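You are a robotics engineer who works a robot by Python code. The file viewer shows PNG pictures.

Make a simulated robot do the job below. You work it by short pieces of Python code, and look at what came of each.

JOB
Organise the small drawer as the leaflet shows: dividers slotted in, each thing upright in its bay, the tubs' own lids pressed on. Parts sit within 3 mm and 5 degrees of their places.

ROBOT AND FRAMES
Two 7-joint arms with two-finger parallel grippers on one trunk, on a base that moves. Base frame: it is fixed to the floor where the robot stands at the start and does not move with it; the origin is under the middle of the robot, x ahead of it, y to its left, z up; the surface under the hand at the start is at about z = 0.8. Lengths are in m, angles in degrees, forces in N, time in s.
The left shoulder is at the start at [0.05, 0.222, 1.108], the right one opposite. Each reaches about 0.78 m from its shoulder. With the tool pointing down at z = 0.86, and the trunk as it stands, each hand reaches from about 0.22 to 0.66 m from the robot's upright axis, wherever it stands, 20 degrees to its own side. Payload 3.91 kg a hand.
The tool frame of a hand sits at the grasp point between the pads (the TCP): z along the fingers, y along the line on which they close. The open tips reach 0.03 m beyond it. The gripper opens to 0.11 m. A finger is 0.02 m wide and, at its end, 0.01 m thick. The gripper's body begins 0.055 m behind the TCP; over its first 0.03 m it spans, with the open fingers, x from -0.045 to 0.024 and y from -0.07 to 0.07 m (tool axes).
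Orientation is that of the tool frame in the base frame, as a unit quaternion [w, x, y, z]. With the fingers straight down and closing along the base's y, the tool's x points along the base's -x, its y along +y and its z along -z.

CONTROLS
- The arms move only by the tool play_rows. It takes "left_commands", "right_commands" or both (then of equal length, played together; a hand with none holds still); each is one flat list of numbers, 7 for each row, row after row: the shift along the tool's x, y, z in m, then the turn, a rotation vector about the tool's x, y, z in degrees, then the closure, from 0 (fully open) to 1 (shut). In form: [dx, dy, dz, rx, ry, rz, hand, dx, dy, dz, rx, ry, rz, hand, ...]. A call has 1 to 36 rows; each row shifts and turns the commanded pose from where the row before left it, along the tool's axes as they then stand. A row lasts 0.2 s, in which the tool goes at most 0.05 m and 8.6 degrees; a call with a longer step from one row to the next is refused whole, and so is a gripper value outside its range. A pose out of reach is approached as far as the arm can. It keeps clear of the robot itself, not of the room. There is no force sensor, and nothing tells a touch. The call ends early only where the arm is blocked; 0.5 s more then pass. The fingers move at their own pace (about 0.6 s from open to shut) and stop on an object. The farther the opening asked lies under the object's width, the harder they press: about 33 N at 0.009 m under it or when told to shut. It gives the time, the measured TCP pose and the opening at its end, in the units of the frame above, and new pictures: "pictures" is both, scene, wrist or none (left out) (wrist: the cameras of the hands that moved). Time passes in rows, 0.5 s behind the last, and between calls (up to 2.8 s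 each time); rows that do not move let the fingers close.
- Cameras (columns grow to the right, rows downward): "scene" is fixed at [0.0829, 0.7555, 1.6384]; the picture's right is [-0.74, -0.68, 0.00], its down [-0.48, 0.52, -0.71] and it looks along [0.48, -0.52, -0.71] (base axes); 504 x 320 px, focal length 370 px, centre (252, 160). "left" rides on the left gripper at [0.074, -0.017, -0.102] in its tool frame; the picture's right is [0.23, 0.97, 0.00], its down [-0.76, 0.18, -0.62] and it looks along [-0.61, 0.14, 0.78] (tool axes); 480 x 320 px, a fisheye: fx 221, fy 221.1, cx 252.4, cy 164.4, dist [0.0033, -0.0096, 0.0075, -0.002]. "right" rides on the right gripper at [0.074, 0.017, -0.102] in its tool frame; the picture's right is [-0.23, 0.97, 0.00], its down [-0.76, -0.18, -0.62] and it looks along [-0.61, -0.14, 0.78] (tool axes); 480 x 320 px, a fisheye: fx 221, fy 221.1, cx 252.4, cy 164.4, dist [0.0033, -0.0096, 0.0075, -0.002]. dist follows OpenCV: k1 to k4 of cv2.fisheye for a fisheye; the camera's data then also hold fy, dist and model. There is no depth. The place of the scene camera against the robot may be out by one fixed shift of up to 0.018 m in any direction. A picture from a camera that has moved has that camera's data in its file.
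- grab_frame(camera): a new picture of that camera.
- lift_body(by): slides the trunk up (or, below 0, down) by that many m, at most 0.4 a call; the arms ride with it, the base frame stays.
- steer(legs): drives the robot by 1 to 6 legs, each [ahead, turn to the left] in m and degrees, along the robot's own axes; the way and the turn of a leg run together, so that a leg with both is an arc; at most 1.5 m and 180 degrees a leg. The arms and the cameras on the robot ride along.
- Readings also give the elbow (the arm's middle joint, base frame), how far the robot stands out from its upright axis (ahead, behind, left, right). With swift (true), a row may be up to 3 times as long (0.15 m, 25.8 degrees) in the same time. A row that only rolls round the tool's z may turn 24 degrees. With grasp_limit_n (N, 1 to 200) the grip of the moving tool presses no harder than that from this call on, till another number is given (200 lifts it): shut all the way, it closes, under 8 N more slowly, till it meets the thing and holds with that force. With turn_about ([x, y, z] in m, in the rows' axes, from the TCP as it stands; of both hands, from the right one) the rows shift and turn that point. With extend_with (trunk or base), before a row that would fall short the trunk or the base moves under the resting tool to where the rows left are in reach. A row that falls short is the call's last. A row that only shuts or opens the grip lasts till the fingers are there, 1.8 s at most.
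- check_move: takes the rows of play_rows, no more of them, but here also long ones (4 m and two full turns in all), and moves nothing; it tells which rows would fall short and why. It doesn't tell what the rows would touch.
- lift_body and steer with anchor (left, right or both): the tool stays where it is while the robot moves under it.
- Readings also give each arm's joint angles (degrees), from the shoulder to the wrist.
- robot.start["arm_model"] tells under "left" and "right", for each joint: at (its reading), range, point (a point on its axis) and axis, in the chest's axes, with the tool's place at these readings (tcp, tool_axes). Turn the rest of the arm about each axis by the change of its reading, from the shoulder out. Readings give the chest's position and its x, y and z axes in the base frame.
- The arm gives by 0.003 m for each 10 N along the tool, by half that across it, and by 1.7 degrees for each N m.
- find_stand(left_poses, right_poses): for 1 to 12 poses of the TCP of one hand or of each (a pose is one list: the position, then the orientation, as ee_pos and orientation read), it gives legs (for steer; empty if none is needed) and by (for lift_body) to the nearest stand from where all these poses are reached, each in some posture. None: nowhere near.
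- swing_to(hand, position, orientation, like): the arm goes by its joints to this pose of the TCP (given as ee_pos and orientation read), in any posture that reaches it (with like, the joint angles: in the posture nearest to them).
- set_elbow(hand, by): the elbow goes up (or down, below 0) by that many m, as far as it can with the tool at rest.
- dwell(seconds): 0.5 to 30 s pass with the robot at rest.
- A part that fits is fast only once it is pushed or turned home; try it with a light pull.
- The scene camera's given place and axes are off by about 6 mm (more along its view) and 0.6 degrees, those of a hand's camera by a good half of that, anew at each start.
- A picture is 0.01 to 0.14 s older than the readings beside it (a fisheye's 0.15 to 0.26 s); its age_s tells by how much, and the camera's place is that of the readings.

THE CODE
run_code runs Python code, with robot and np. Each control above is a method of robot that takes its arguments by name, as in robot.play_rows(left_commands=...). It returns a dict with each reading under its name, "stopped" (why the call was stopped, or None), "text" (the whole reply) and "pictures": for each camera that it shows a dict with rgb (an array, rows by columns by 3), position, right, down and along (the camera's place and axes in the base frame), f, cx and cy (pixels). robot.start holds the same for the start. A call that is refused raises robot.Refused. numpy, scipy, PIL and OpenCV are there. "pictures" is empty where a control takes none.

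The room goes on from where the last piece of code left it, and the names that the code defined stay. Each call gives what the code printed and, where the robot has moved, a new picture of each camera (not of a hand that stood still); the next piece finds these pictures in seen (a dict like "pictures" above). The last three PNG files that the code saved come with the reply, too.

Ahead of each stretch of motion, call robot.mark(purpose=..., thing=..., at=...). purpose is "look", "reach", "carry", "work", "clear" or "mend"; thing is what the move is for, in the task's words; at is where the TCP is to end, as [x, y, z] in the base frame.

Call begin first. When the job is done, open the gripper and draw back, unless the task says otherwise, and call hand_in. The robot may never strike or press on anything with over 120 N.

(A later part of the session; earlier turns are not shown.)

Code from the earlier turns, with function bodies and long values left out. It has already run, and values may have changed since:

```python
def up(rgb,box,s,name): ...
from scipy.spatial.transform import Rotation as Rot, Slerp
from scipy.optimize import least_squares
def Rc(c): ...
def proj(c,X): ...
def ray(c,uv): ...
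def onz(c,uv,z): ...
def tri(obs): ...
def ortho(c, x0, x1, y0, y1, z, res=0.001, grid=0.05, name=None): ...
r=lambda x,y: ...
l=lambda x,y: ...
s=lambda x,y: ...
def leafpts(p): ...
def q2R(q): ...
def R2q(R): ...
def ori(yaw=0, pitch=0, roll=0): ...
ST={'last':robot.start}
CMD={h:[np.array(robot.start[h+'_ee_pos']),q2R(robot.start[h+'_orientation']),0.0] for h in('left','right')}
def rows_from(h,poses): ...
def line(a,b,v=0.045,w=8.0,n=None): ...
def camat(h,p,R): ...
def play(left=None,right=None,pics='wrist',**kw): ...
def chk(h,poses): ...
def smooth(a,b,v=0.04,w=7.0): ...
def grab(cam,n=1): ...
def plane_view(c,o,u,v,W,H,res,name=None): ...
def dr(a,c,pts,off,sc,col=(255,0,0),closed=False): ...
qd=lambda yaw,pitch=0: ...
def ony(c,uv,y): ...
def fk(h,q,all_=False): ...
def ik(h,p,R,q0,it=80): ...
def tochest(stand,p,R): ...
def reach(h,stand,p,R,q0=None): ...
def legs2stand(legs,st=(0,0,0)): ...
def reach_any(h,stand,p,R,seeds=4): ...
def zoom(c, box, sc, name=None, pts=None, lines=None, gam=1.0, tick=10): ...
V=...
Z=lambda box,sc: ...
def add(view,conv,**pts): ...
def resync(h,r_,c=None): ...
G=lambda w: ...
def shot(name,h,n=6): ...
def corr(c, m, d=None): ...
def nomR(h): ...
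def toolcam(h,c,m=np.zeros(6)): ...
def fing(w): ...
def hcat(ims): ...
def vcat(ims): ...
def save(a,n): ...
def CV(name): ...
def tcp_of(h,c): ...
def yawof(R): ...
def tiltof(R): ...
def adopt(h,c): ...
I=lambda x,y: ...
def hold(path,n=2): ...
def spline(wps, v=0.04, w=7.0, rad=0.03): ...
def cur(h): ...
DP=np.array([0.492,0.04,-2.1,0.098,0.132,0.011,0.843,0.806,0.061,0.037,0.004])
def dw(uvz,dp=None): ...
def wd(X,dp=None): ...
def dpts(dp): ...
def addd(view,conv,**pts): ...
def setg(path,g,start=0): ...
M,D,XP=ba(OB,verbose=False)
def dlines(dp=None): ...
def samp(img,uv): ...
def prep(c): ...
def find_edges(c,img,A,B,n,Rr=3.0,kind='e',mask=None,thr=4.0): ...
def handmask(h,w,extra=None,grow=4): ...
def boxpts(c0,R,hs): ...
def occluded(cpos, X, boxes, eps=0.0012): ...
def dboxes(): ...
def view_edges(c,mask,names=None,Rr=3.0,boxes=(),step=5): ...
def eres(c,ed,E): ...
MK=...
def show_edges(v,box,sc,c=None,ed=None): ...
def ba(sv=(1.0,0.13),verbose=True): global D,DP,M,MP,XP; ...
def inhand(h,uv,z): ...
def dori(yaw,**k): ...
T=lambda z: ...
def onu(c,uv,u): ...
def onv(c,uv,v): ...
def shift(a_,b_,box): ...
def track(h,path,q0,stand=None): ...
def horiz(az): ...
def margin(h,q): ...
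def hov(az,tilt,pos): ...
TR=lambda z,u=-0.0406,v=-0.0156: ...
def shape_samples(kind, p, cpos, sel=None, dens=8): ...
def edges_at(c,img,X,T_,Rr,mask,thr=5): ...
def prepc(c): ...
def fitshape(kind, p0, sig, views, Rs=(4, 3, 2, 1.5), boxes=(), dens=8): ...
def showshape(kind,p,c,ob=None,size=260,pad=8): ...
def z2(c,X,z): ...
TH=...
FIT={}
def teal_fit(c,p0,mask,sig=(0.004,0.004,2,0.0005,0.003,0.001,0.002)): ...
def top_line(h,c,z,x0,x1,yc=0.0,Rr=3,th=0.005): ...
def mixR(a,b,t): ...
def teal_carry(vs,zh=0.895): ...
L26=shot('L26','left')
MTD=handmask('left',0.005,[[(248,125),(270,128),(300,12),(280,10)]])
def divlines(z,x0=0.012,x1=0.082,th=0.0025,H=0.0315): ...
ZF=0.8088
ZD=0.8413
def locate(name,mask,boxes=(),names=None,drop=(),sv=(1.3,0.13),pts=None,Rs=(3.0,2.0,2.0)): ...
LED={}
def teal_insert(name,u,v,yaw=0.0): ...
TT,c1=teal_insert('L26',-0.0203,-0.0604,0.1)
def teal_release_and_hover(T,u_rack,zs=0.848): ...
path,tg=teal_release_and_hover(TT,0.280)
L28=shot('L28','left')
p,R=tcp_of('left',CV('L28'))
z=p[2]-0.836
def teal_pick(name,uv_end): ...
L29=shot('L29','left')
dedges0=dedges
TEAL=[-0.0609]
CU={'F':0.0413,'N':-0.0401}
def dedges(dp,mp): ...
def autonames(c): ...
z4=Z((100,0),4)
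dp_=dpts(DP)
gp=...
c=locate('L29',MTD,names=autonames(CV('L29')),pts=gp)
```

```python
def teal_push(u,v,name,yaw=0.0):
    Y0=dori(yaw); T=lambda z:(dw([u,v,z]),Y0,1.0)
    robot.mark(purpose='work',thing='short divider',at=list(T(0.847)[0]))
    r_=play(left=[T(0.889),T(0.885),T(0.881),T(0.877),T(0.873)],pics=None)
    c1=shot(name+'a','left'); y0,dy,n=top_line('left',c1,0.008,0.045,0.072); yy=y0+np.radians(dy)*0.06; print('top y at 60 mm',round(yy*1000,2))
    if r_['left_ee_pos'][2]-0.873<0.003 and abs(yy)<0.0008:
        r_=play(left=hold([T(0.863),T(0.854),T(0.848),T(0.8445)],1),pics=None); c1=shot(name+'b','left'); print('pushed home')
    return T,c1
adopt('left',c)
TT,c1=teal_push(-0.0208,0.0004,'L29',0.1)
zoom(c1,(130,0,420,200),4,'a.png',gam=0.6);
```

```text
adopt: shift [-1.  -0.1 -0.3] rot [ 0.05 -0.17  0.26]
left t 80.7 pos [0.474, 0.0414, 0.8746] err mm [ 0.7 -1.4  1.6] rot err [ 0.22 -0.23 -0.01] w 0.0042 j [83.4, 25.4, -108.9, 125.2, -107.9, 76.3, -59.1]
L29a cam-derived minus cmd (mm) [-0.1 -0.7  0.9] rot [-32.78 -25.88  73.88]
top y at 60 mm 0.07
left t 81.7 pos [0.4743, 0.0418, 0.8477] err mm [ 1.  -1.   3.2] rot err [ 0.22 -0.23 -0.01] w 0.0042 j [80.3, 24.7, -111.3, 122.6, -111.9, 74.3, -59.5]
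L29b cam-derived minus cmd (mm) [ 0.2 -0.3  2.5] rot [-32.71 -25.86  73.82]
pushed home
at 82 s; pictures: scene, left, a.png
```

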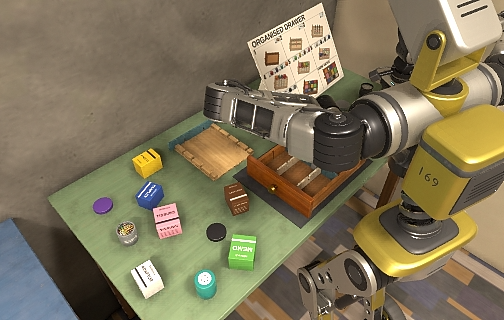

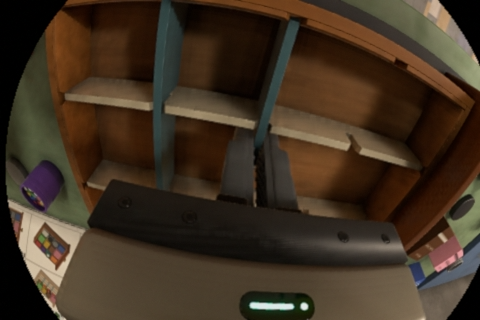

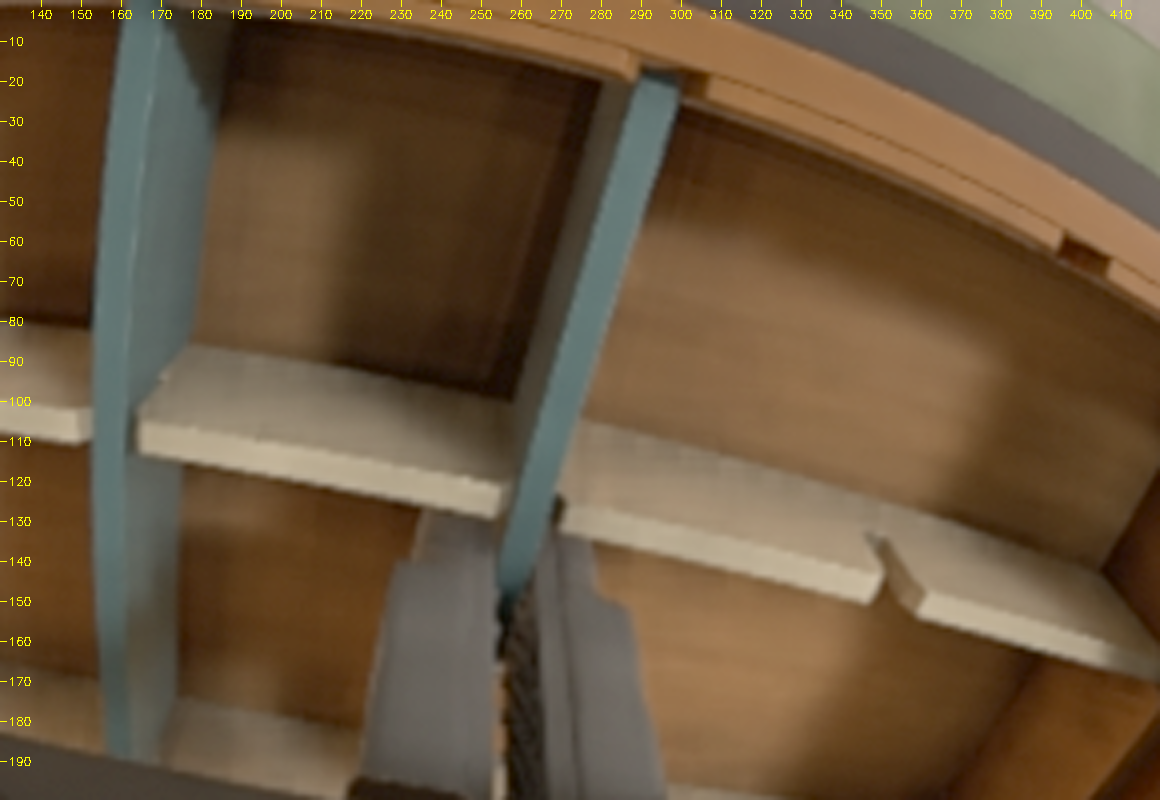

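```python
TEAL.append(0.0002)
path,tg=teal_release_and_hover(TT,0.3703,zs=0.846)
print(track('left',path+[(tg-[0,0,0.042],dori(90),0)],ST['last']['left_joint angles']))
```

```text
left t 82.4 pos [0.4733, 0.0418, 0.8461] err mm [ 0.  -1.   0.1] rot err [ 0.22 -0.23 -0.12] w 0.0212 j [80.2, 24.6, -111.4, 122.5, -112.0, 74.2, -59.4]
14 every row is in reach
(array([ 76.,  17., -97.,  16., -83.,  74., -73.]), np.float64(0.0003))
at 82 s; pictures: scene, left
```

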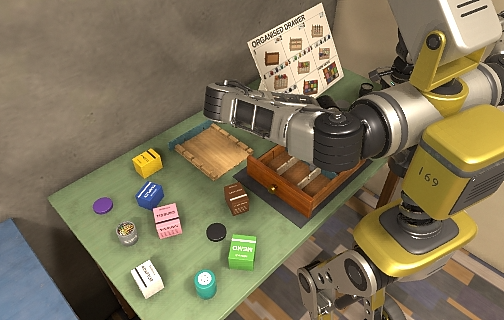

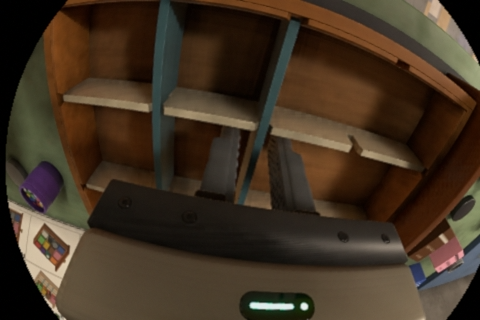

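```python
robot.mark(purpose='reach',thing='short divider',at=list(tg-[0,0,0.042]))
res=play(left=hold(path),pics=None); print(res['chest position'])
L30=shot('L30','left')
p,R=tcp_of('left',CV('L30')); z=p[2]-0.836; print(wd(p),z,top_line('left',L30,z,-0.03,0.072))
zoom(L30,(200,0,340,220),4,'a.png',gam=0.7);
```

```text
left t 85.8 pos [0.8723, 0.1669, 0.8878] err mm [ 2.7 -0.5  2.8] rot err [-0.08  0.24 -0.  ] w 0.0212 j [81.5, 23.1, -96.8, 28.9, -84.8, 78.4, -66.4]
[0.1895, 0.0839, 1.1769]
L30 cam-derived minus cmd (mm) [0.5 0.9 1.3] rot [-32.6  -25.67  73.82]
[0.3707 0.1414 0.8864] 0.050355451733557044 (np.float64(0.0007427503429745003), np.float64(0.13628171670305073), 16)
at 86 s; pictures: scene, left, a.png
```

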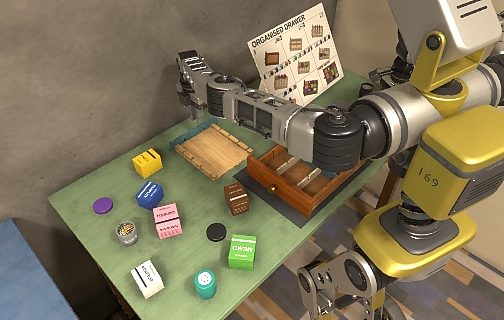

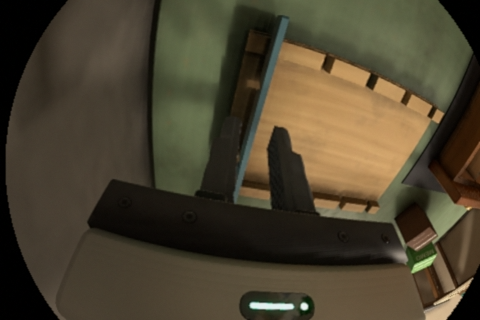

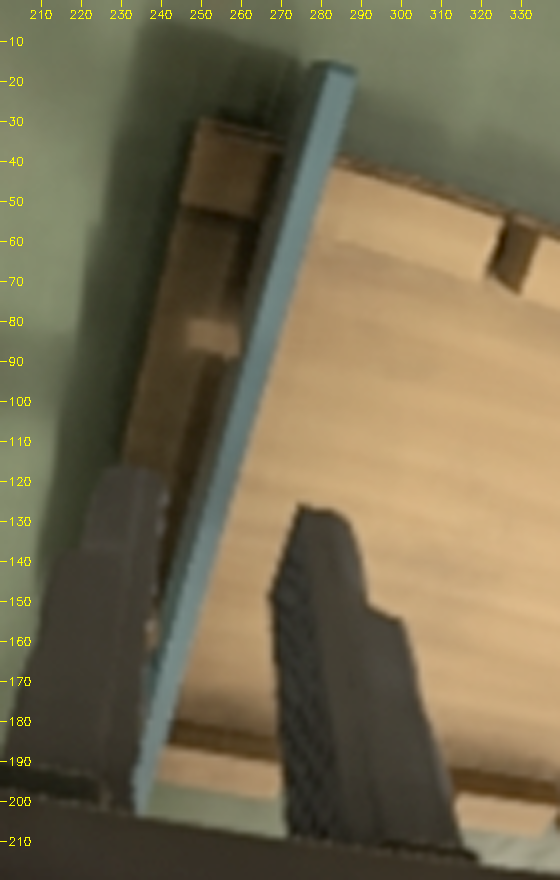

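```python
res=teal_pick('L30',(285,17.6))
if res['left_width']>0.003 and abs(res['left_ee_pos'][2]-CMD['left'][0][2])<0.006:
    res=teal_carry(0.061)
    L31=shot('L31','left')
    c=locate('L31',MTD,names=autonames(CV('L31')))
    print(top_line('left',L31,0.008,0.045,0.072))
    save(hcat([zoom(c,(100,0,460,230),3,gam=0.7,pts=np.vstack([o[:,1:3] for o in LED['L31'].values()])),zoom(toolcam('left',L31,M[0]),(240,5,310,145),5,gam=0.6,lines=divlines(0.008))]),'a.png')
```

```text
[0.0803 0.0008 0.0504] [-0.001  -0.0007 -0.0439]
left t 86.7 pos [0.87, 0.166, 0.8438] err mm [ 1.4 -0.6  2.7] rot err [-0.08  0.08  0.1 ] w 0.0212 j [76.3, 16.2, -95.8, 15.1, -84.0, 74.9, -73.3]
left t 88.1 pos [0.87, 0.166, 0.8436] err mm [ 1.4 -0.6  2.5] rot err [-0.08  0.08  0.1 ] w 0.0043 j [76.3, 16.2, -95.9, 15.3, -84.0, 74.8, -73.3]
21 every row is in reach
[0.804 0.813 0.831 0.846 0.862 0.865 0.868 0.871 0.874 0.877 0.88  0.883 0.885 0.884 0.883 0.883 0.882 0.881 0.88  0.87  0.855]
left t 89.3 pos [0.8664, 0.1648, 0.8879] err mm [ 1.8 -0.3  1.6] rot err [-0.08  0.08  0.1 ] w 0.0043 j [82.0, 25.5, -96.9, 34.2, -85.4, 78.2, -63.4]
left t 93.2 pos [0.4767, 0.1021, 0.8968] err mm [ 0.2 -1.3  1.8] rot err [ 0.11 -0.   -0.37] w 0.0043 j [86.0, 39.0, -108.9, 136.5, -108.0, 77.9, -62.5]
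L31 cam-derived minus cmd (mm) [-0.1 -0.8  0.6] rot [-32.52 -25.88  74.01]
L31 d [ 1.69  0.47  0.37  0.05 -0.01 -0.29] sd [0.4  0.43 0.39] {'oF': (6, 0.5), 'oN': (18, 0.2), 'oR': (29, 0.7), 'iN': (24, 0.5), 'cF+0': (8, -0.0), 'cF+1': (8, -0.1), 'cF+2': (5, 0.0), 'cN+0': (9, -0.4), 'cN+1': (10, -0.4), 'cN+2': (12, -0.2), 'cN+3': (10, -0.2), 't0+': (25, 0.4), 't0-': (33, -0.4), 't1+': (30, -0.2), 't1-': (33, -0.6)} 
  TCP in drawer [-0.0197  0.0615  0.8956] yaw -0.15 tilt [-0.15 -0.06]
(np.float64(0.00026413402865361514), np.float64(-0.02358136670330285), 16)
at 93 s; pictures: scene, left, a.png
```

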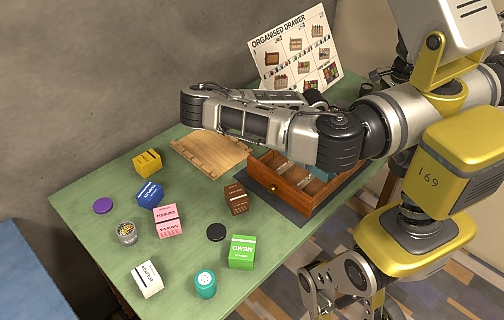

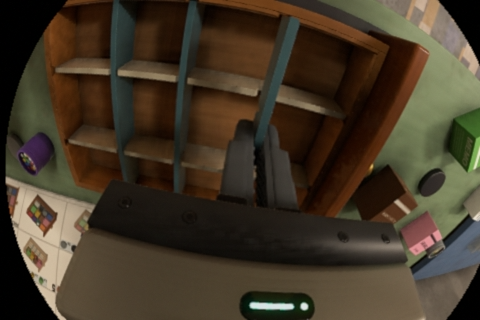

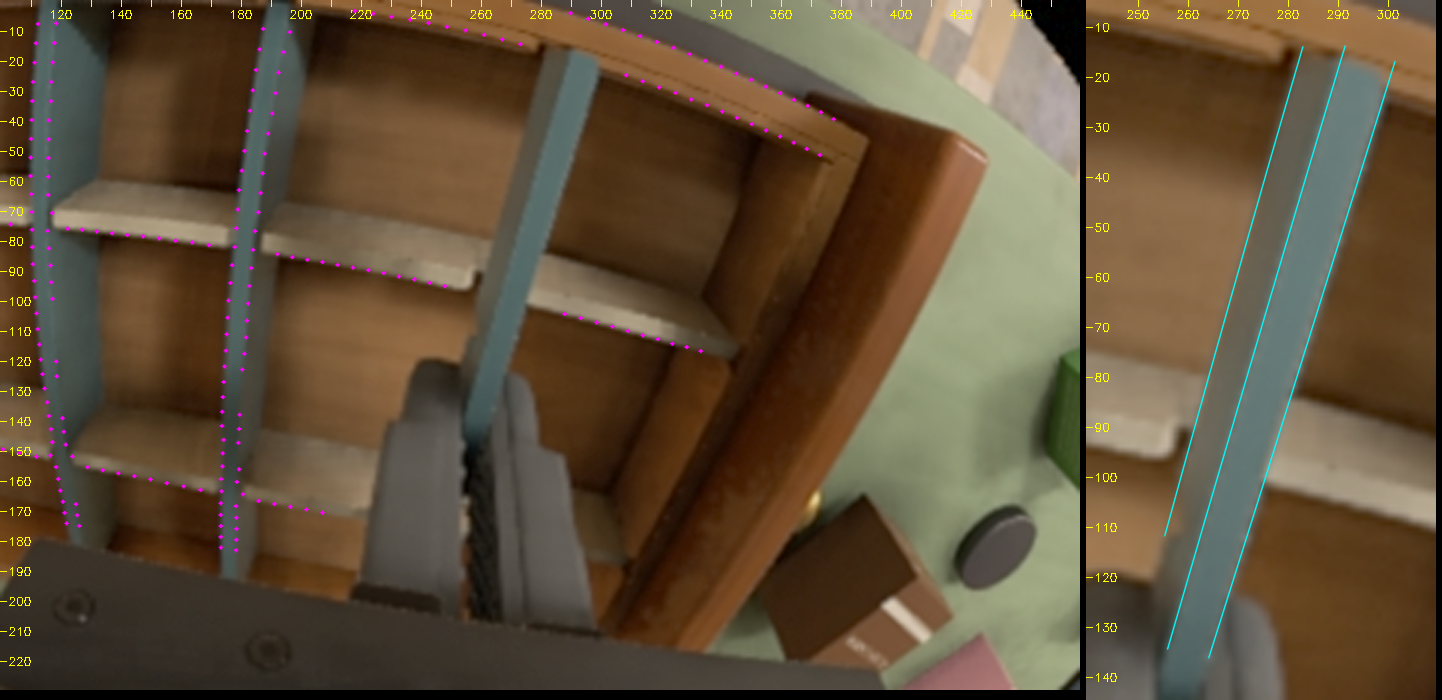

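```python
adopt('left',c)
TT,c1=teal_push(-0.0207,0.0612,'L31',0.1)
zoom(c1,(130,0,420,200),3,'a.png',gam=0.6);
```

```text
adopt: shift [0.3 0.5 0.6] rot [-0.15 -0.06 -0.15]
left t 94.5 pos [0.4753, 0.1027, 0.8735] err mm [-0.5 -0.9  0.5] rot err [ 0.11 -0.    0.11] w 0.0044 j [82.9, 38.3, -111.0, 134.6, -112.3, 76.4, -62.0]
L31a cam-derived minus cmd (mm) [ 0.3 -0.3  1.2] rot [-32.62 -25.65  73.68]
top y at 60 mm 0.19
left t 95.7 pos [0.4755, 0.1017, 0.8477] err mm [-0.3 -1.9  3.2] rot err [0.   0.23 0.11] w 0.0044 j [79.4, 37.7, -113.3, 131.7, -116.6, 74.2, -62.6]
L31b cam-derived minus cmd (mm) [-0.5  0.6  3.6] rot [-32.4  -25.56  73.87]
pushed home
at 96 s; pictures: scene, left, a.png
```

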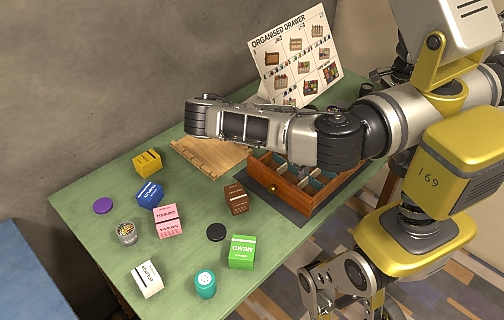

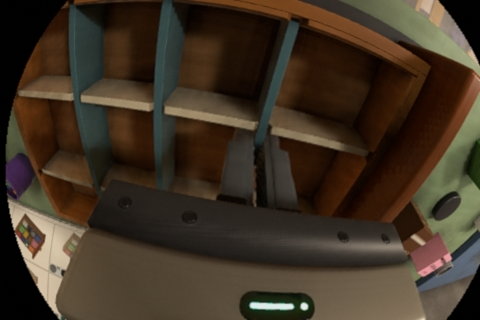

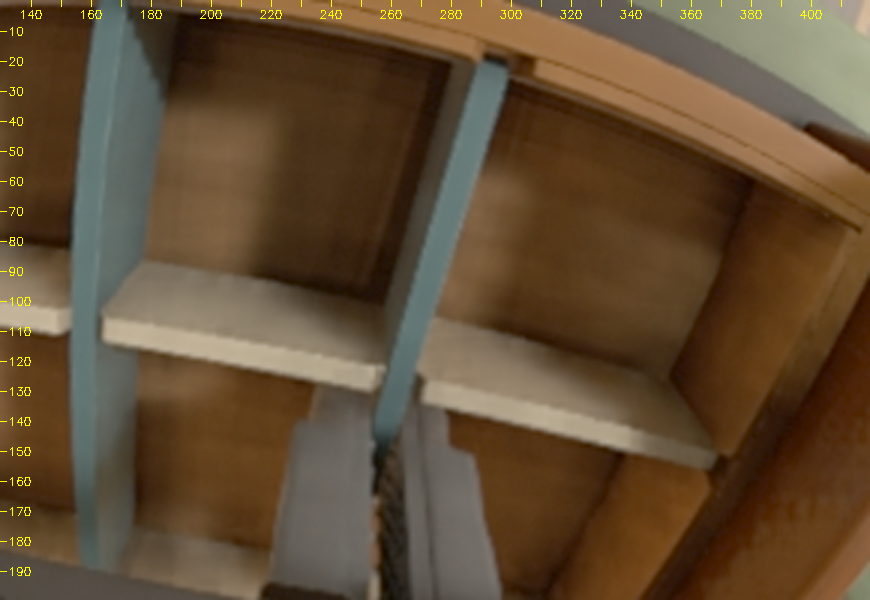

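```python
TEAL.append(0.061)
BAY={'orange':(0.0714,0.098),'teal':(0.0714,0.0305),'purple':(0.0714,-0.0305),'red':(0.0714,-0.098),'pink':(0,0.098),'brown':(0,0.0305),'yellow':(0,-0.0305),'green':(0,-0.098),'blue':(-0.0714,0.098),'grey':(-0.0714,0.0305),'black':(-0.0714,-0.0305),'white':(-0.0714,-0.098)}
KIND={k:v[0] for k,v in TH.items()}
def see(h,name,thing,w,sig=None,boxes=(),Rs=(5,3,2,1.5),p0=None,kind=None):
    c=CV(name); kind=kind or KIND[thing]
    if sig is None: sig=[0.004,0.004,2,0.001,0.001,0.002,0.0015] if kind=='box' else [0.004,0.004,0.0007,0.002,0.0015]
    p,sd,ob,q=fitshape(kind,FIT[thing] if p0 is None else p0,sig,[(c,handmask(h,w,grow=2))],Rs=Rs,boxes=boxes,dens=12)
    print(thing,p.round(4),'was',FIT[thing].round(4),q); return p,showshape(kind,p,c,size=420,pad=14)
R25=shot('R25','right')
pr_,im=see('right','R25','red',0.081); save(im,'a.png')
p,Y0,_=TT(0.846); g=G(0.021); sh=FIT['teal']; YS=ori(95); hs=np.array([sh[0],sh[1],0.925])
pl=spline([(p,Y0,g),(p+[0,0,0.045],Y0,g),([0.53,0.17,0.94],mixR(Y0,YS,0.2),g),([0.57,0.32,0.945],mixR(Y0,YS,0.5),g),([0.52,0.46,0.945],mixR(Y0,YS,0.8),g),(hs,YS,g)],v=0.045,w=8)
print(len(pl),chk('left',pl+[(hs-[0,0,0.055],YS,g)]),track('left',pl+[(hs-[0,0,0.055],YS,g)],res['left_joint angles']))
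YB=dori(-90); rr=spline([cur('right'),([pr_[0],pr_[1],0.867],ori(pr_[2]-90),0),([pr_[0]+0.01,pr_[1]+0.01,0.94],ori(pr_[2]-90),0),(dw([*BAY['red'],0.93]),YB,0),(dw([*BAY['red'],0.875]),YB,0)])
print(chk('right',rr))
```

```text
R25 cam-derived minus cmd (mm) [-2.   0.8 -0.5] rot [-27.25 -33.78  98.7 ]
red [  0.3907  -0.1904 -28.4553   0.0475   0.0593   0.0483   0.8009] was [  0.3908  -0.1912 -28.4917   0.0481   0.06     0.0471   0.8013] [(60, 0.07)]
15 every row is in reach (array([  80.,  139., -115.,  125., -103.,   60.,  -77.]), np.float64(0.0002))
every row is in reach
at 96 s; pictures: scene, a.png
```

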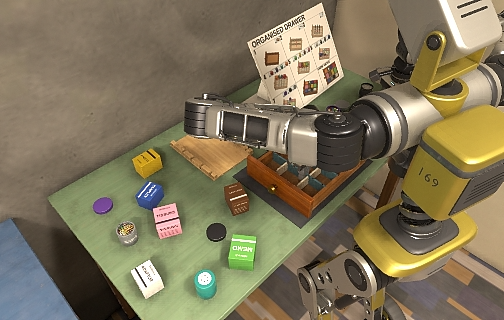

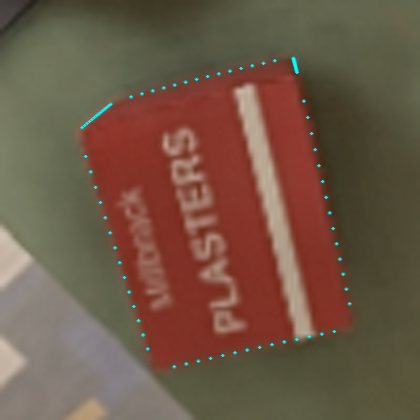

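```python
robot.mark(purpose='clear',thing='short divider',at=list(p+[0,0,0.05]))
res=play(left=[(p,Y0,g)],pics=None)
pl=[(a,b,g if i<2 else G(0.075)) for i,(a,b,_) in enumerate(pl)]
FIT['red']=pr_; adopt('right',CV('R25'))
def descend(h,pg,Rg,g,above=0.03):
    return spline([cur(h),(pg+[0,0,above],Rg,g)],v=0.03)+[(pg+[0,0,0.012],Rg,g),(pg+[0,0,0.003],Rg,g),(pg,Rg,g)]
DEPTH=0.012
pg=np.array([pr_[0],pr_[1],pr_[6]+pr_[5]+0.03-DEPTH]); Rg=ori(pr_[2]-90); gr=CMD['right'][2]
pr=descend('right',pg,Rg,gr); pr=[cur('right')]*(len(pl)-len(pr))+[(a,b,gr) for a,b,_ in pr]
robot.mark(purpose='reach',thing='red box',at=list(pg))
res=play(left=pl,right=pr,pics=None)
res=play(right=[(pg,Rg,1.0)],pics=None,grasp_limit_n=14)
L32=shot('L32','left'); R32=shot('R32','right')
ps_,im=see('left','L32','teal',0.075)
save(hcat([im,zoom(R32,(150,30,370,210),3,gam=0.7)]),'a.png')
```

```text
left t 96.4 pos [0.4782, 0.1015, 0.8465] err mm [ 2.4 -2.1  0.5] rot err [0.   0.23 0.11] w 0.0216 j [79.4, 37.8, -113.3, 131.4, -116.7, 74.1, -62.8]
adopt: shift [-0.7  0.9 -1.2] rot [ 0.25 -0.52  0.38]
left t 99.7 pos [0.434, 0.5282, 0.9274] err mm [ 0.3 -1.1  2.4] rot err [-0.   -0.    0.27] w 0.0754 j [89.9, 146.9, -103.8, 129.3, -98.8, 79.2, -81.5]
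right t 99.7 pos [0.3924, -0.1915, 0.867] err mm [ 1.7 -1.1 -0.2] rot err [-0.04 -0.16 -0.21] w 0.0808 j [82.8, 55.8, -112.1, 134.0, -113.3, 73.2, 1.1]
right t 101.9 pos [0.3926, -0.1915, 0.8673] err mm [ 1.9 -1.1  0.1] rot err [-0.14 -0.22 -0.21] w 0.0474 j [82.8, 55.8, -112.1, 134.1, -113.4, 73.3, 1.2]
L32 cam-derived minus cmd (mm) [ 0.6 -0.7  2.8] rot [-32.5  -25.8   73.64]
R32 cam-derived minus cmd (mm) [-0.9 -2.5  0.1] rot [-27.47 -34.47  99.19]
teal [0.435  0.5291 0.0233 0.0551 0.8017] was [0.4337 0.5293 0.0223 0.053  0.8013] [(84, 0.18)]
at 102 s; pictures: scene, right, left, a.png
```

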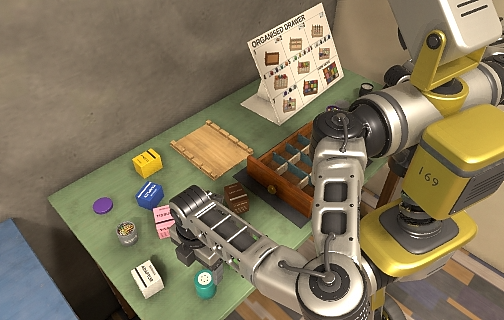

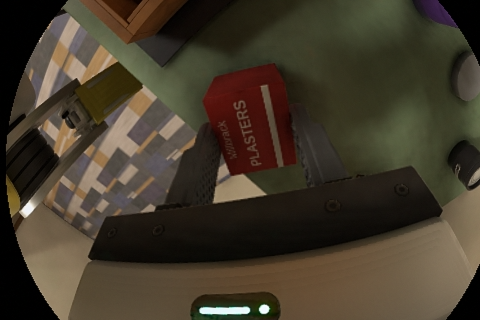

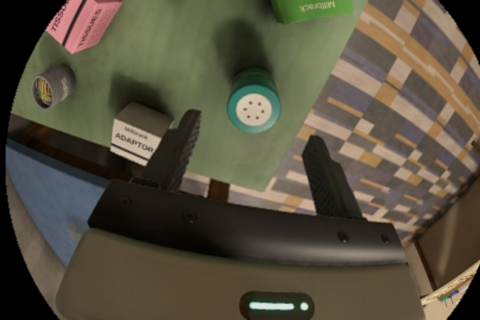

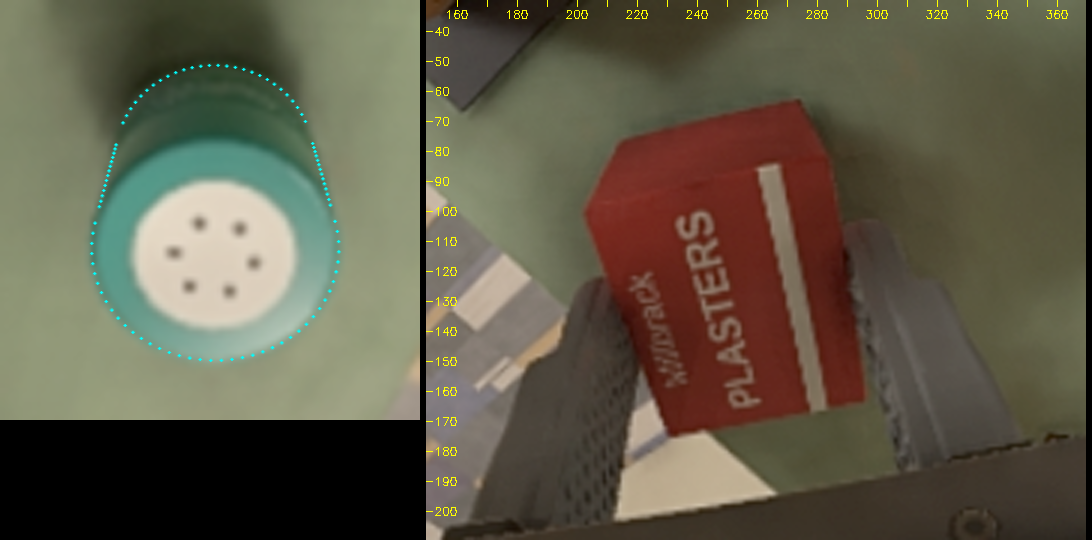

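```python
def carry_path(h,tg,Rt,via=(),zc=None,lift=0.035,v=0.04,w=7.5):
    p,R,g=cur(h); zc=max(tg[2]+0.012,p[2]+0.05) if zc is None else zc; tg=np.array(tg)
    pts=[np.r_[p[:2],zc-0.012]]+[np.r_[q[:2],zc] for q in via]+[np.r_[tg[:2],tg[2]+0.008]]
    d=np.r_[0,np.cumsum([np.linalg.norm(pts[i+1][:2]-pts[i][:2]) for i in range(len(pts)-1)])]
    wps=[(p+[0,0,0.012],R,g)]+[(q,mixR(R,Rt,t/d[-1]),g) for q,t in zip(pts,d)]+[(tg,Rt,g)]
    if not via: m=(pts[0]+pts[-1])/2; m[2]=zc; wps.insert(2,(m,mixR(R,Rt,0.5),g))
    return [(p+[0,0,0.003],R,g),(p+[0,0,0.012],R,g)]+spline(wps,v=v,w=w)
FIT['teal']=ps_; adopt('left',CV('L32'))
pgl=np.array([ps_[0],ps_[1],0.8705]); gl=CMD['left'][2]
pl=[(a,b,gl) for a,b,_ in descend('left',pgl,YS,gl)]
tg=dw([*BAY['red'],0.921]); pr=carry_path('right',tg,YB,zc=0.938)
pl=[cur('left')]*(len(pr)-len(pl))+pl
print(len(pr),robot.check_move(left_commands=rows_from('left',pl),right_commands=rows_from('right',pr))['text'])
robot.mark(purpose='carry',thing='red box',at=list(dw([*BAY['red'],0.878])))
res=play(left=hold(pl),right=hold(pr),pics=None)
R33=shot('R33','right'); L33=shot('L33','left')
def held(h,name,thing,w,ztop=0.018,off=(0,0),yaw_off=90,sig=None):
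    c=CV(name); p,R=tcp_of(h,c); f=FIT[thing].copy(); kind=KIND[thing]; hh=f[5] if kind=='box' else f[3]
    ctr=p+R.apply([off[0],off[1],ztop+hh/2]); f[:2]=ctr[:2]; f[-1]=ctr[2]-hh/2
    if kind=='box': f[2]=yawof(R)+yaw_off
    if sig is None: sig=[0.003,0.003,1,0.0005,0.0008,0.001,0.002] if kind=='box' else [0.003,0.003,0.0004,0.001,0.002]
    q,sd,ob,qq=fitshape(kind,f,sig,[(c,handmask(h,w,grow=1))],Rs=(5,3,2,1.5),dens=12)
    top=np.array([q[0],q[1],q[-1]+(q[5] if kind=='box' else q[3])]); t=R.inv().apply(top-p)
    print(thing,'held: top centre in tool (mm)',(t*1000).round(1),'yaw off %.2f'%(q[2]-yawof(R)-yaw_off) if kind=='box' else '','size',q[(3 if kind=='box' else 2):-1].round(4),qq)
    return q,t
def obox(kind,q,grow=0.0):
    if kind=='box': return (np.array([q[0],q[1],q[6]+q[5]/2]),Rot.from_euler('z',q[2],degrees=True),np.array(q[3:6])/2+grow)
    return (np.array([q[0],q[1],q[4]+q[3]/2]),Rot.from_euler('z',DP[2],degrees=True),np.array([q[2],q[2],q[3]/2])+grow)
PLACED={}
def placed_boxes(): return [obox(KIND[k],q,0.0005) for k,q in PLACED.items()]
def at_hover(h,name,thing,w,**kw):
    q,t=held(h,name,thing,w,**kw)
    c=locate(name,handmask(h,w),boxes=[obox(KIND[thing],q,0.002)]+placed_boxes(),names=autonames(CV(name)))
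    p,R=tcp_of(h,c); top=p+R.apply(t); q2=q.copy(); q2[:2]=top[:2]; q2[-1]=top[2]-(q[5] if KIND[thing]=='box' else q[3])
    print('  top centre in drawer',wd(top),'bay',BAY.get(thing))
    X,_,_=shape_samples(KIND[thing],q2,c['position'],dens=12)
    a=zoom(c,(60,0,460,220),3.2,gam=0.7,pts=np.vstack([o[:,1:3] for o in LED[name].values()]+[proj(c,X)]),tick=20); save(a,'a.png')
    return c,q,t
c,q,t=at_hover('right','R33','red',0.048)
```

```text
adopt: shift [ 0.7 -0.6  2.9] rot [ 0.06 -0.03 -0.01]
10 every row is in reach
left t 104.5 pos [0.4349, 0.5282, 0.871] err mm [-0.1 -0.9  0.5] rot err [-0.   -0.    0.11] w 0.0754 j [77.0, 138.2, -114.0, 125.4, -101.8, 57.9, -76.2]
right t 104.5 pos [0.5635, -0.0623, 0.9214] err mm [ 2.  -3.2  0.4] rot err [ 0.32 -0.01 -0.32] w 0.0473 j [88.8, 16.1, -101.0, 97.6, -92.6, 78.7, -25.7]
R33 cam-derived minus cmd (mm) [ 2.8 -3.4  0.4] rot [-27.13 -34.39  99.13]
L33 cam-derived minus cmd (mm) [-1.4 -0.1 -0.7] rot [-32.55 -25.67  73.7 ]
red held: top centre in tool (mm) [ 0.4  0.  17.9] yaw off -0.09 size [0.0473 0.0582 0.0528] [(67, 0.17)]
R33 d [-1.62 -0.68 -0.08 -0.01 -0.06 -0.09] sd [0.45 0.44 0.44] {'oF': (17, -0.6), 'oN': (28, -0.3), 'oR': (13, 0.6), 'iN': (27, 0.0), 'cF-0': (2, 0.4), 'cF-1': (11, 0.3), 'cN-0': (10, 0.1), 'cN-1': (9, 0.1), 'cN-2': (5, -0.0), 't0+': (22, -0.1), 't0-': (37, -0.2), 't1+': (25, -0.1), 't1-': (26, -0.1)} 
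  TCP in drawer [ 0.0726 -0.0999  0.9207] yaw -90.19 tilt [0.24 0.04]
  top centre in drawer [ 0.0725 -0.0994  0.9028] bay (0.0714, -0.098)
at 105 s; pictures: scene, right, left, a.png
```

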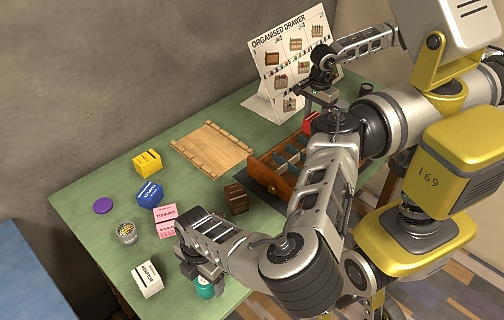

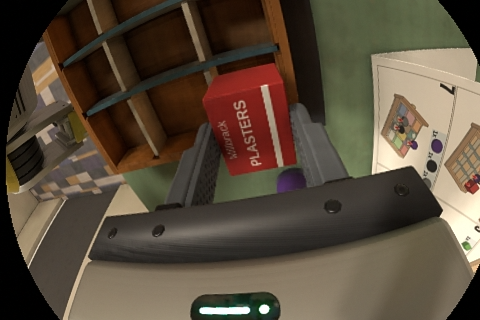

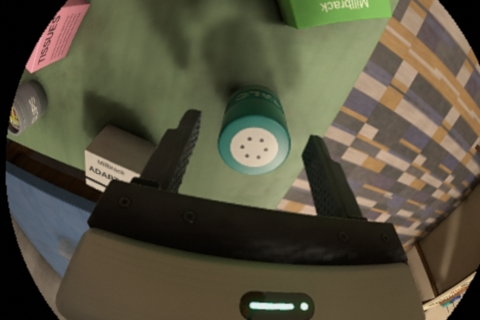

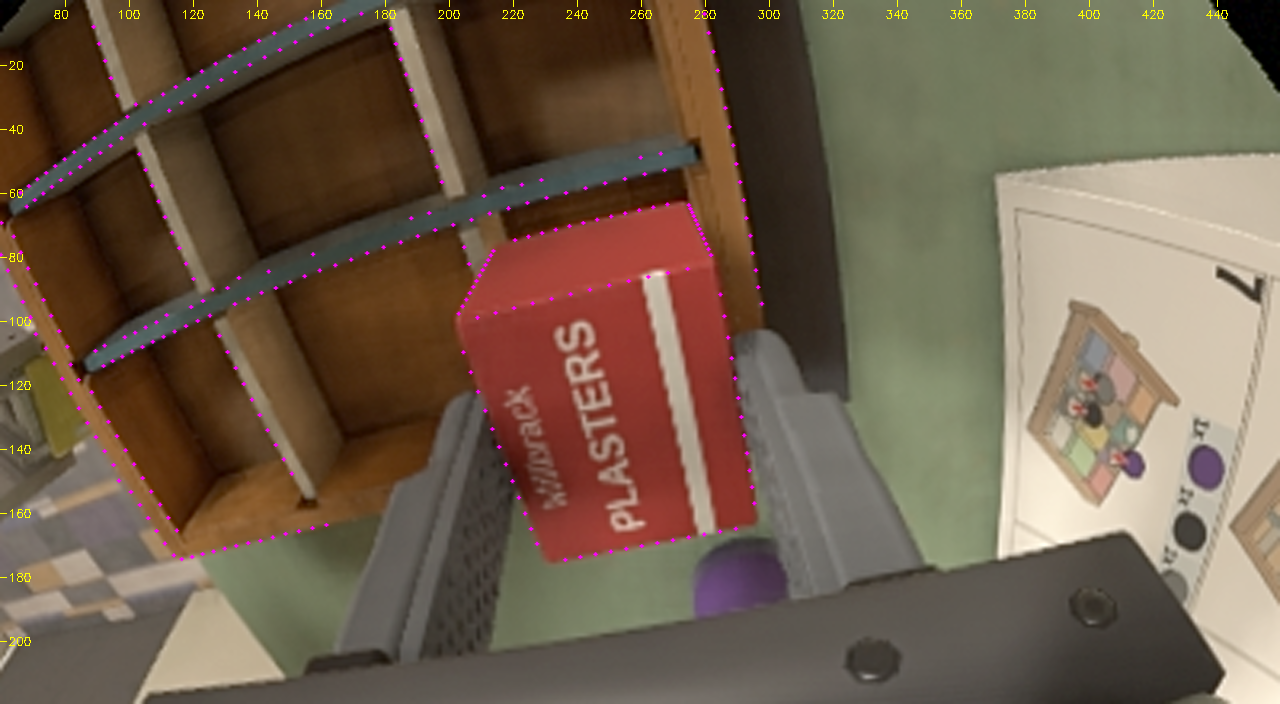

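```python
_ss=shape_samples; SIL=[False]
def shape_samples(kind,p,cpos,sel=None,dens=8):
    if kind=='box' and sel is None and SIL[0]:
        _,_,sel=_ss(kind,p,cpos,None,dens); R=Rot.from_euler('z',p[2],degrees=True); o=R.inv().apply(cpos-[p[0],p[1],p[6]+p[5]/2]); hs=np.array(p[3:6])/2
        sel=[s_ for s_ in sel if (s_[3]*o[s_[1]]>hs[s_[1]])!=(s_[4]*o[s_[2]]>hs[s_[2]])]
    return _ss(kind,p,cpos,sel,dens)
SIL[0]=True
FIT['red'][3:6]=[0.0477,0.0597,0.048]
q,t=held('right','R33','red',0.048,sig=[0.003,0.003,1,0.0002,0.001,0.0003,0.002])
def put(h,thing,c,t,Rt,ztcp,gopen,du=0,dv=0,label=None):
    adopt(h,c); tg=dw([BAY[thing][0]+du,BAY[thing][1]+dv,0]); off=Rt.apply(t); tg=tg-off; tg[2]=ztcp
    p,R,g=cur(h); robot.mark(purpose='carry',thing=label or thing,at=list(tg))
    zs=[p[2]-0.003]+list(np.linspace(p[2]-0.011,ztcp+0.004,max(2,int(np.ceil((p[2]-ztcp-0.015)/0.012))+1)))+[ztcp]
    r_=play(**{h:[(np.r_[tg[:2],z],Rt,g) for z in zs]},pics=None); return tg,r_
tg,res=put('right','red',c,t,YB,0.8772,None,label='red box')
R34=shot('R34','right')
q2,t2=held('right','R34','red',0.048,sig=[0.003,0.003,1,0.0002,0.0002,0.0003,0.002])
zoom(R34,(130,20,380,200),3,'a.png',gam=0.7);
```

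```text
red held: top centre in tool (mm) [ 0.6  0.1 18.5] yaw off 0.04 size [0.0469 0.0594 0.0483] [(55, 0.17)]
adopt: shift [ 1.1 -1.9 -0.3] rot [ 0.24  0.04 -0.19]
right t 106.2 pos [0.5623, -0.0601, 0.8797] err mm [ 0.9 -0.4  2.5] rot err [-0.08 -0.08 -0.  ] w 0.0473 j [84.5, 14.7, -104.1, 95.3, -97.1, 75.2, -25.7]
R34 cam-derived minus cmd (mm) [ 0.4 -0.1  2.6] rot [-27.63 -34.52  98.75]
red held: top centre in tool (mm) [-0.8  0.2 18. ] yaw off -0.10 size [0.0476 0.0598 0.0426] [(54, 0.16)]
at 106 s; pictures: scene, right, a.png
```

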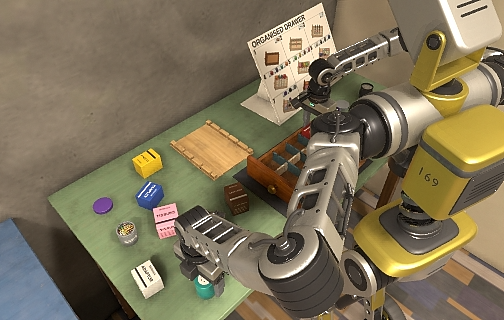

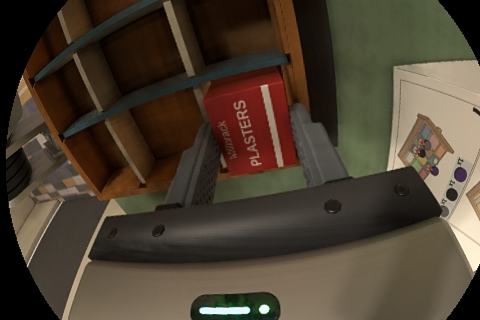

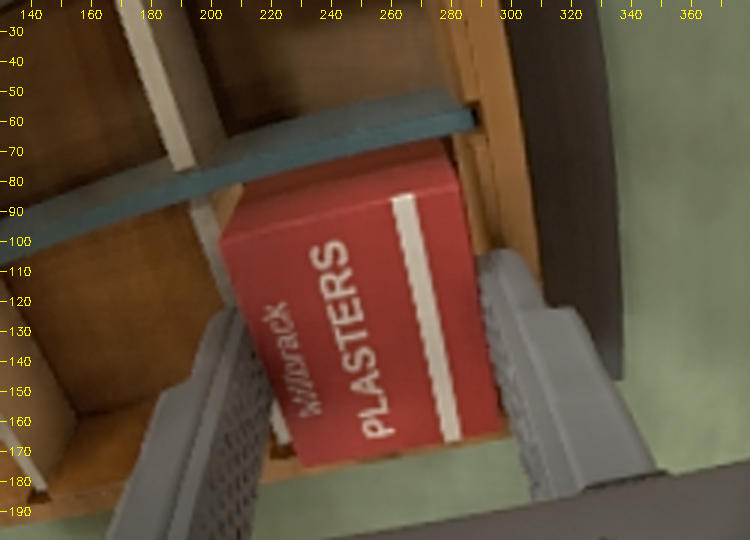

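```python
def fitshape(kind,p0,sig,views,Rs=(4,3,2,1.5),boxes=(),dens=8):
    p0=np.array(p0,float); sig=np.array(sig,float); fr=sig>0; x=np.zeros(fr.sum()); imgs=[prepc(c) for c,_ in views]
    def pp(x): p=p0.copy(); p[fr]+=x*sig[fr]; return p
    for Rr in Rs:
        ob=[]; fs=max(1.5,Rr*0.8)
        for (c,mk),img in zip(views,imgs):
            X,T_,sel=shape_samples(kind,pp(x),c['position'],dens=dens); idx,o=edges_at(c,img,X,T_,Rr,mk)
            if len(boxes) and len(idx): ok=~occluded(c['position'],X[idx],boxes); idx,o=idx[ok],o[ok]
            ob.append((sel,idx,o))
        def f(x,rep=False):
            out=[((proj(c,shape_samples(kind,pp(x),c['position'],sel,dens)[0][idx])-o[:,:2])*o[:,2:]).sum(1)/0.5 if len(idx) else np.zeros(0) for (c,_),(sel,idx,o) in zip(views,ob)]
            if rep: return out
            r=np.concatenate(out); return np.r_[0.6*np.sign(r)*fs*np.sqrt(np.log1p((r/fs)**2)),x]
        r_=least_squares(f,x); x=r_.x
    sd=np.zeros(len(p0)); sd[fr]=np.sqrt(np.diag(np.linalg.inv(r_.jac.T@r_.jac+1e-9*np.eye(len(x)))))*sig[fr]
    return pp(x),sd,ob,[(len(e),round(float(np.median(np.abs(e))*0.5),2)) if len(e) else 0 for e in f(x,True)]
def setplaced(thing):
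    f=FIT[thing].copy(); f[:2]=dw([*BAY[thing],0])[:2]; f[-1]=ZF
    if KIND[thing]=='box':
        long_u=thing in('pink','brown','yellow','green'); a,b=sorted(f[3:5]); f[3:5]=(b,a) if long_u else (a,b); f[2]=DP[2]
    PLACED[thing]=f
def go_path(h,tg,Rt,g0,g1,via=(),up=0.03,zc=0.93,v=0.045,w=8):
    p,R,_=cur(h); tg=np.array(tg); pts=[p+[0,0,up]]+[np.r_[q[:2],zc] for q in via]+[tg+[0,0,0.008]]
    if not via: m=(pts[0]+pts[-1])/2; m[2]=zc; pts.insert(1,m)
    d=np.r_[0,np.cumsum([np.linalg.norm(pts[i+1][:2]-pts[i][:2]) for i in range(len(pts)-1)])]
    path=spline([(p,R,g0)]+[(q,mixR(R,Rt,t/d[-1]),g0) for q,t in zip(pts,d)]+[(tg,Rt,g0)],v=v,w=w)
    return [(a,b,g0 if i<2 else g1) for i,(a,b,_) in enumerate(path)]
p,R,_=cur('right'); g=G(0.056)
robot.mark(purpose='clear',thing='red box',at=list(p+[0,0,0.04]))
res=play(right=[(p,R,g)],left=[(pgl,YS,1.0)],pics=None,grasp_limit_n=14)
setplaced('red'); f=FIT['purple']; YP=ori(-140); hv_=np.array([f[0],f[1],0.915])
pr=go_path('right',hv_,YP,g,G(0.07),zc=0.925); print(len(pr),chk('right',pr))
robot.mark(purpose='reach',thing='purple tub',at=[f[0],f[1],0.863])
res=play(right=hold(pr),pics=None); print(res['left_width'])
R35=shot('R35','right')
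pp_,im=see('right','R35','purple',0.07)
S35=grab('scene',4); V['S35']=('scene',S35)
save(hcat([im,zoom(R35,(100,0,400,200),3,gam=0.7)]),'a.png')
```

```text
left t 107.9 pos [0.4345, 0.5277, 0.8681] err mm [-0.5 -1.4 -2.4] rot err [-0.   -0.    0.11] w 0.0461 j [77.1, 138.2, -114.2, 125.4, -101.9, 57.8, -76.2]
right t 107.9 pos [0.5615, -0.0593, 0.8784] err mm [0.1 0.4 1.2] rot err [-0.08 -0.08 -0.  ] w 0.0561 j [84.5, 14.7, -104.2, 95.3, -97.2, 75.1, -25.7]
8 every row is in reach
right t 110.0 pos [0.5802, -0.2044, 0.9165] err mm [0.5 0.2 1.5] rot err [-0.36 -0.01 -0.23] w 0.0701 j [88.0, 33.8, -100.6, 93.6, -92.7, 78.6, 0.3]
0.0457
R35 cam-derived minus cmd (mm) [-0.  -0.6  1.4] rot [-27.71 -34.63  99.01]
purple [ 0.5794 -0.2045  0.0233  0.0403  0.8012] was [ 0.5797 -0.2046  0.0229  0.0436  0.8013] [(82, 0.32)]
at 110 s; pictures: scene, right, left, a.png
```

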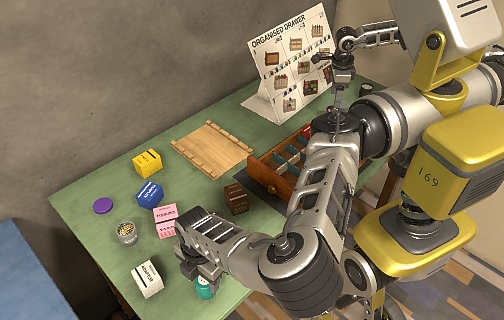

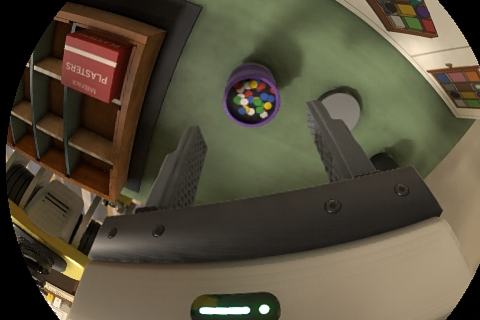

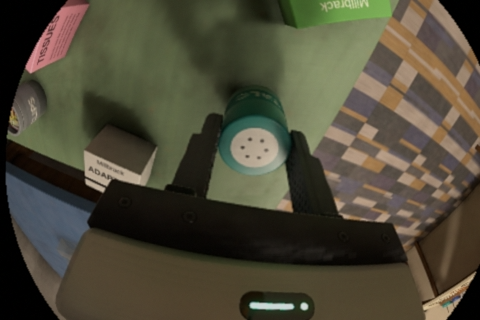

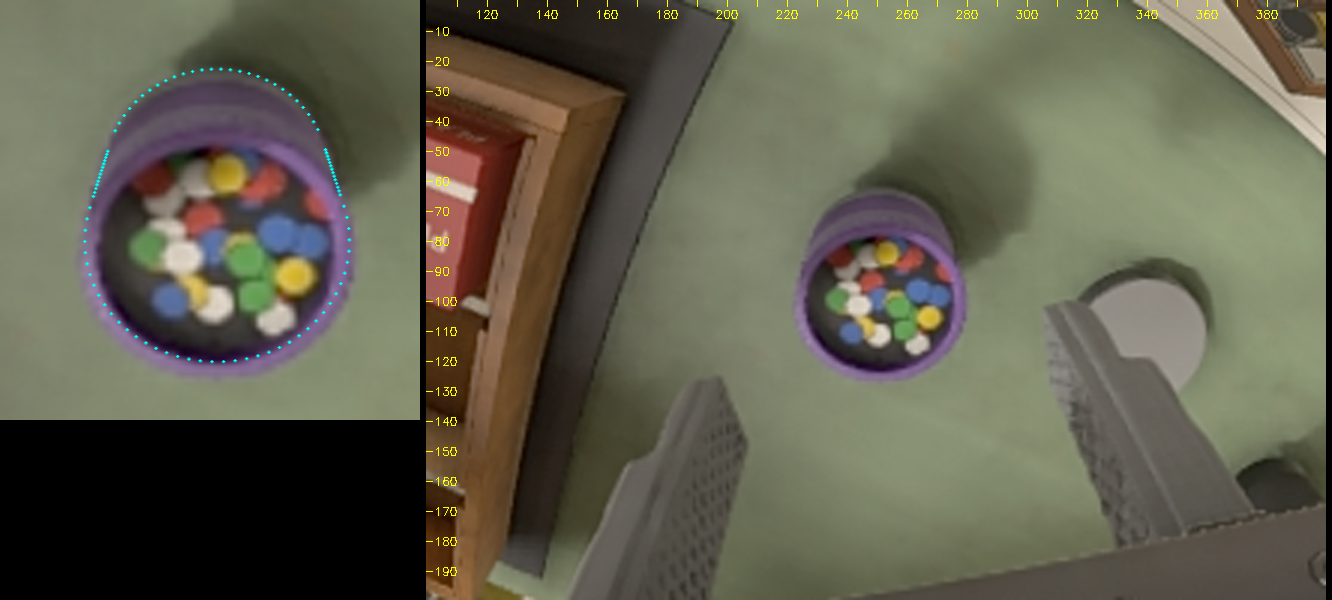

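```python
MK['R20']=handmask('right',0.005)
p0=np.array([0.5794,-0.2045,0.0233,0.046,0.8012])
pp_,im=see('right','R35','purple',0.07,p0=p0,Rs=(2,1.5,1.2))
p,sd,ob,q=fitshape('cyl',p0,[0.004,0.004,0.001,0.004,0.0007],[(CV(v),MK.get(v)) for v in('R35','R20','R19','R3')],Rs=(2,1.5,1.2),dens=12); print(p,q)
save(hcat([im]+[showshape('cyl',p,CV(v),size=420) for v in('R35','R20')]),'a.png')
```

```text
purple [ 0.579  -0.2046  0.0236  0.0455  0.8013] was [ 0.5797 -0.2046  0.0229  0.0436  0.8013] [(84, 0.11)]
[ 0.5795 -0.2044  0.0233  0.0458  0.8021] [(84, 0.2), (84, 0.34), (84, 0.34), (84, 0.27)]
at 110 s; pictures: a.png
```

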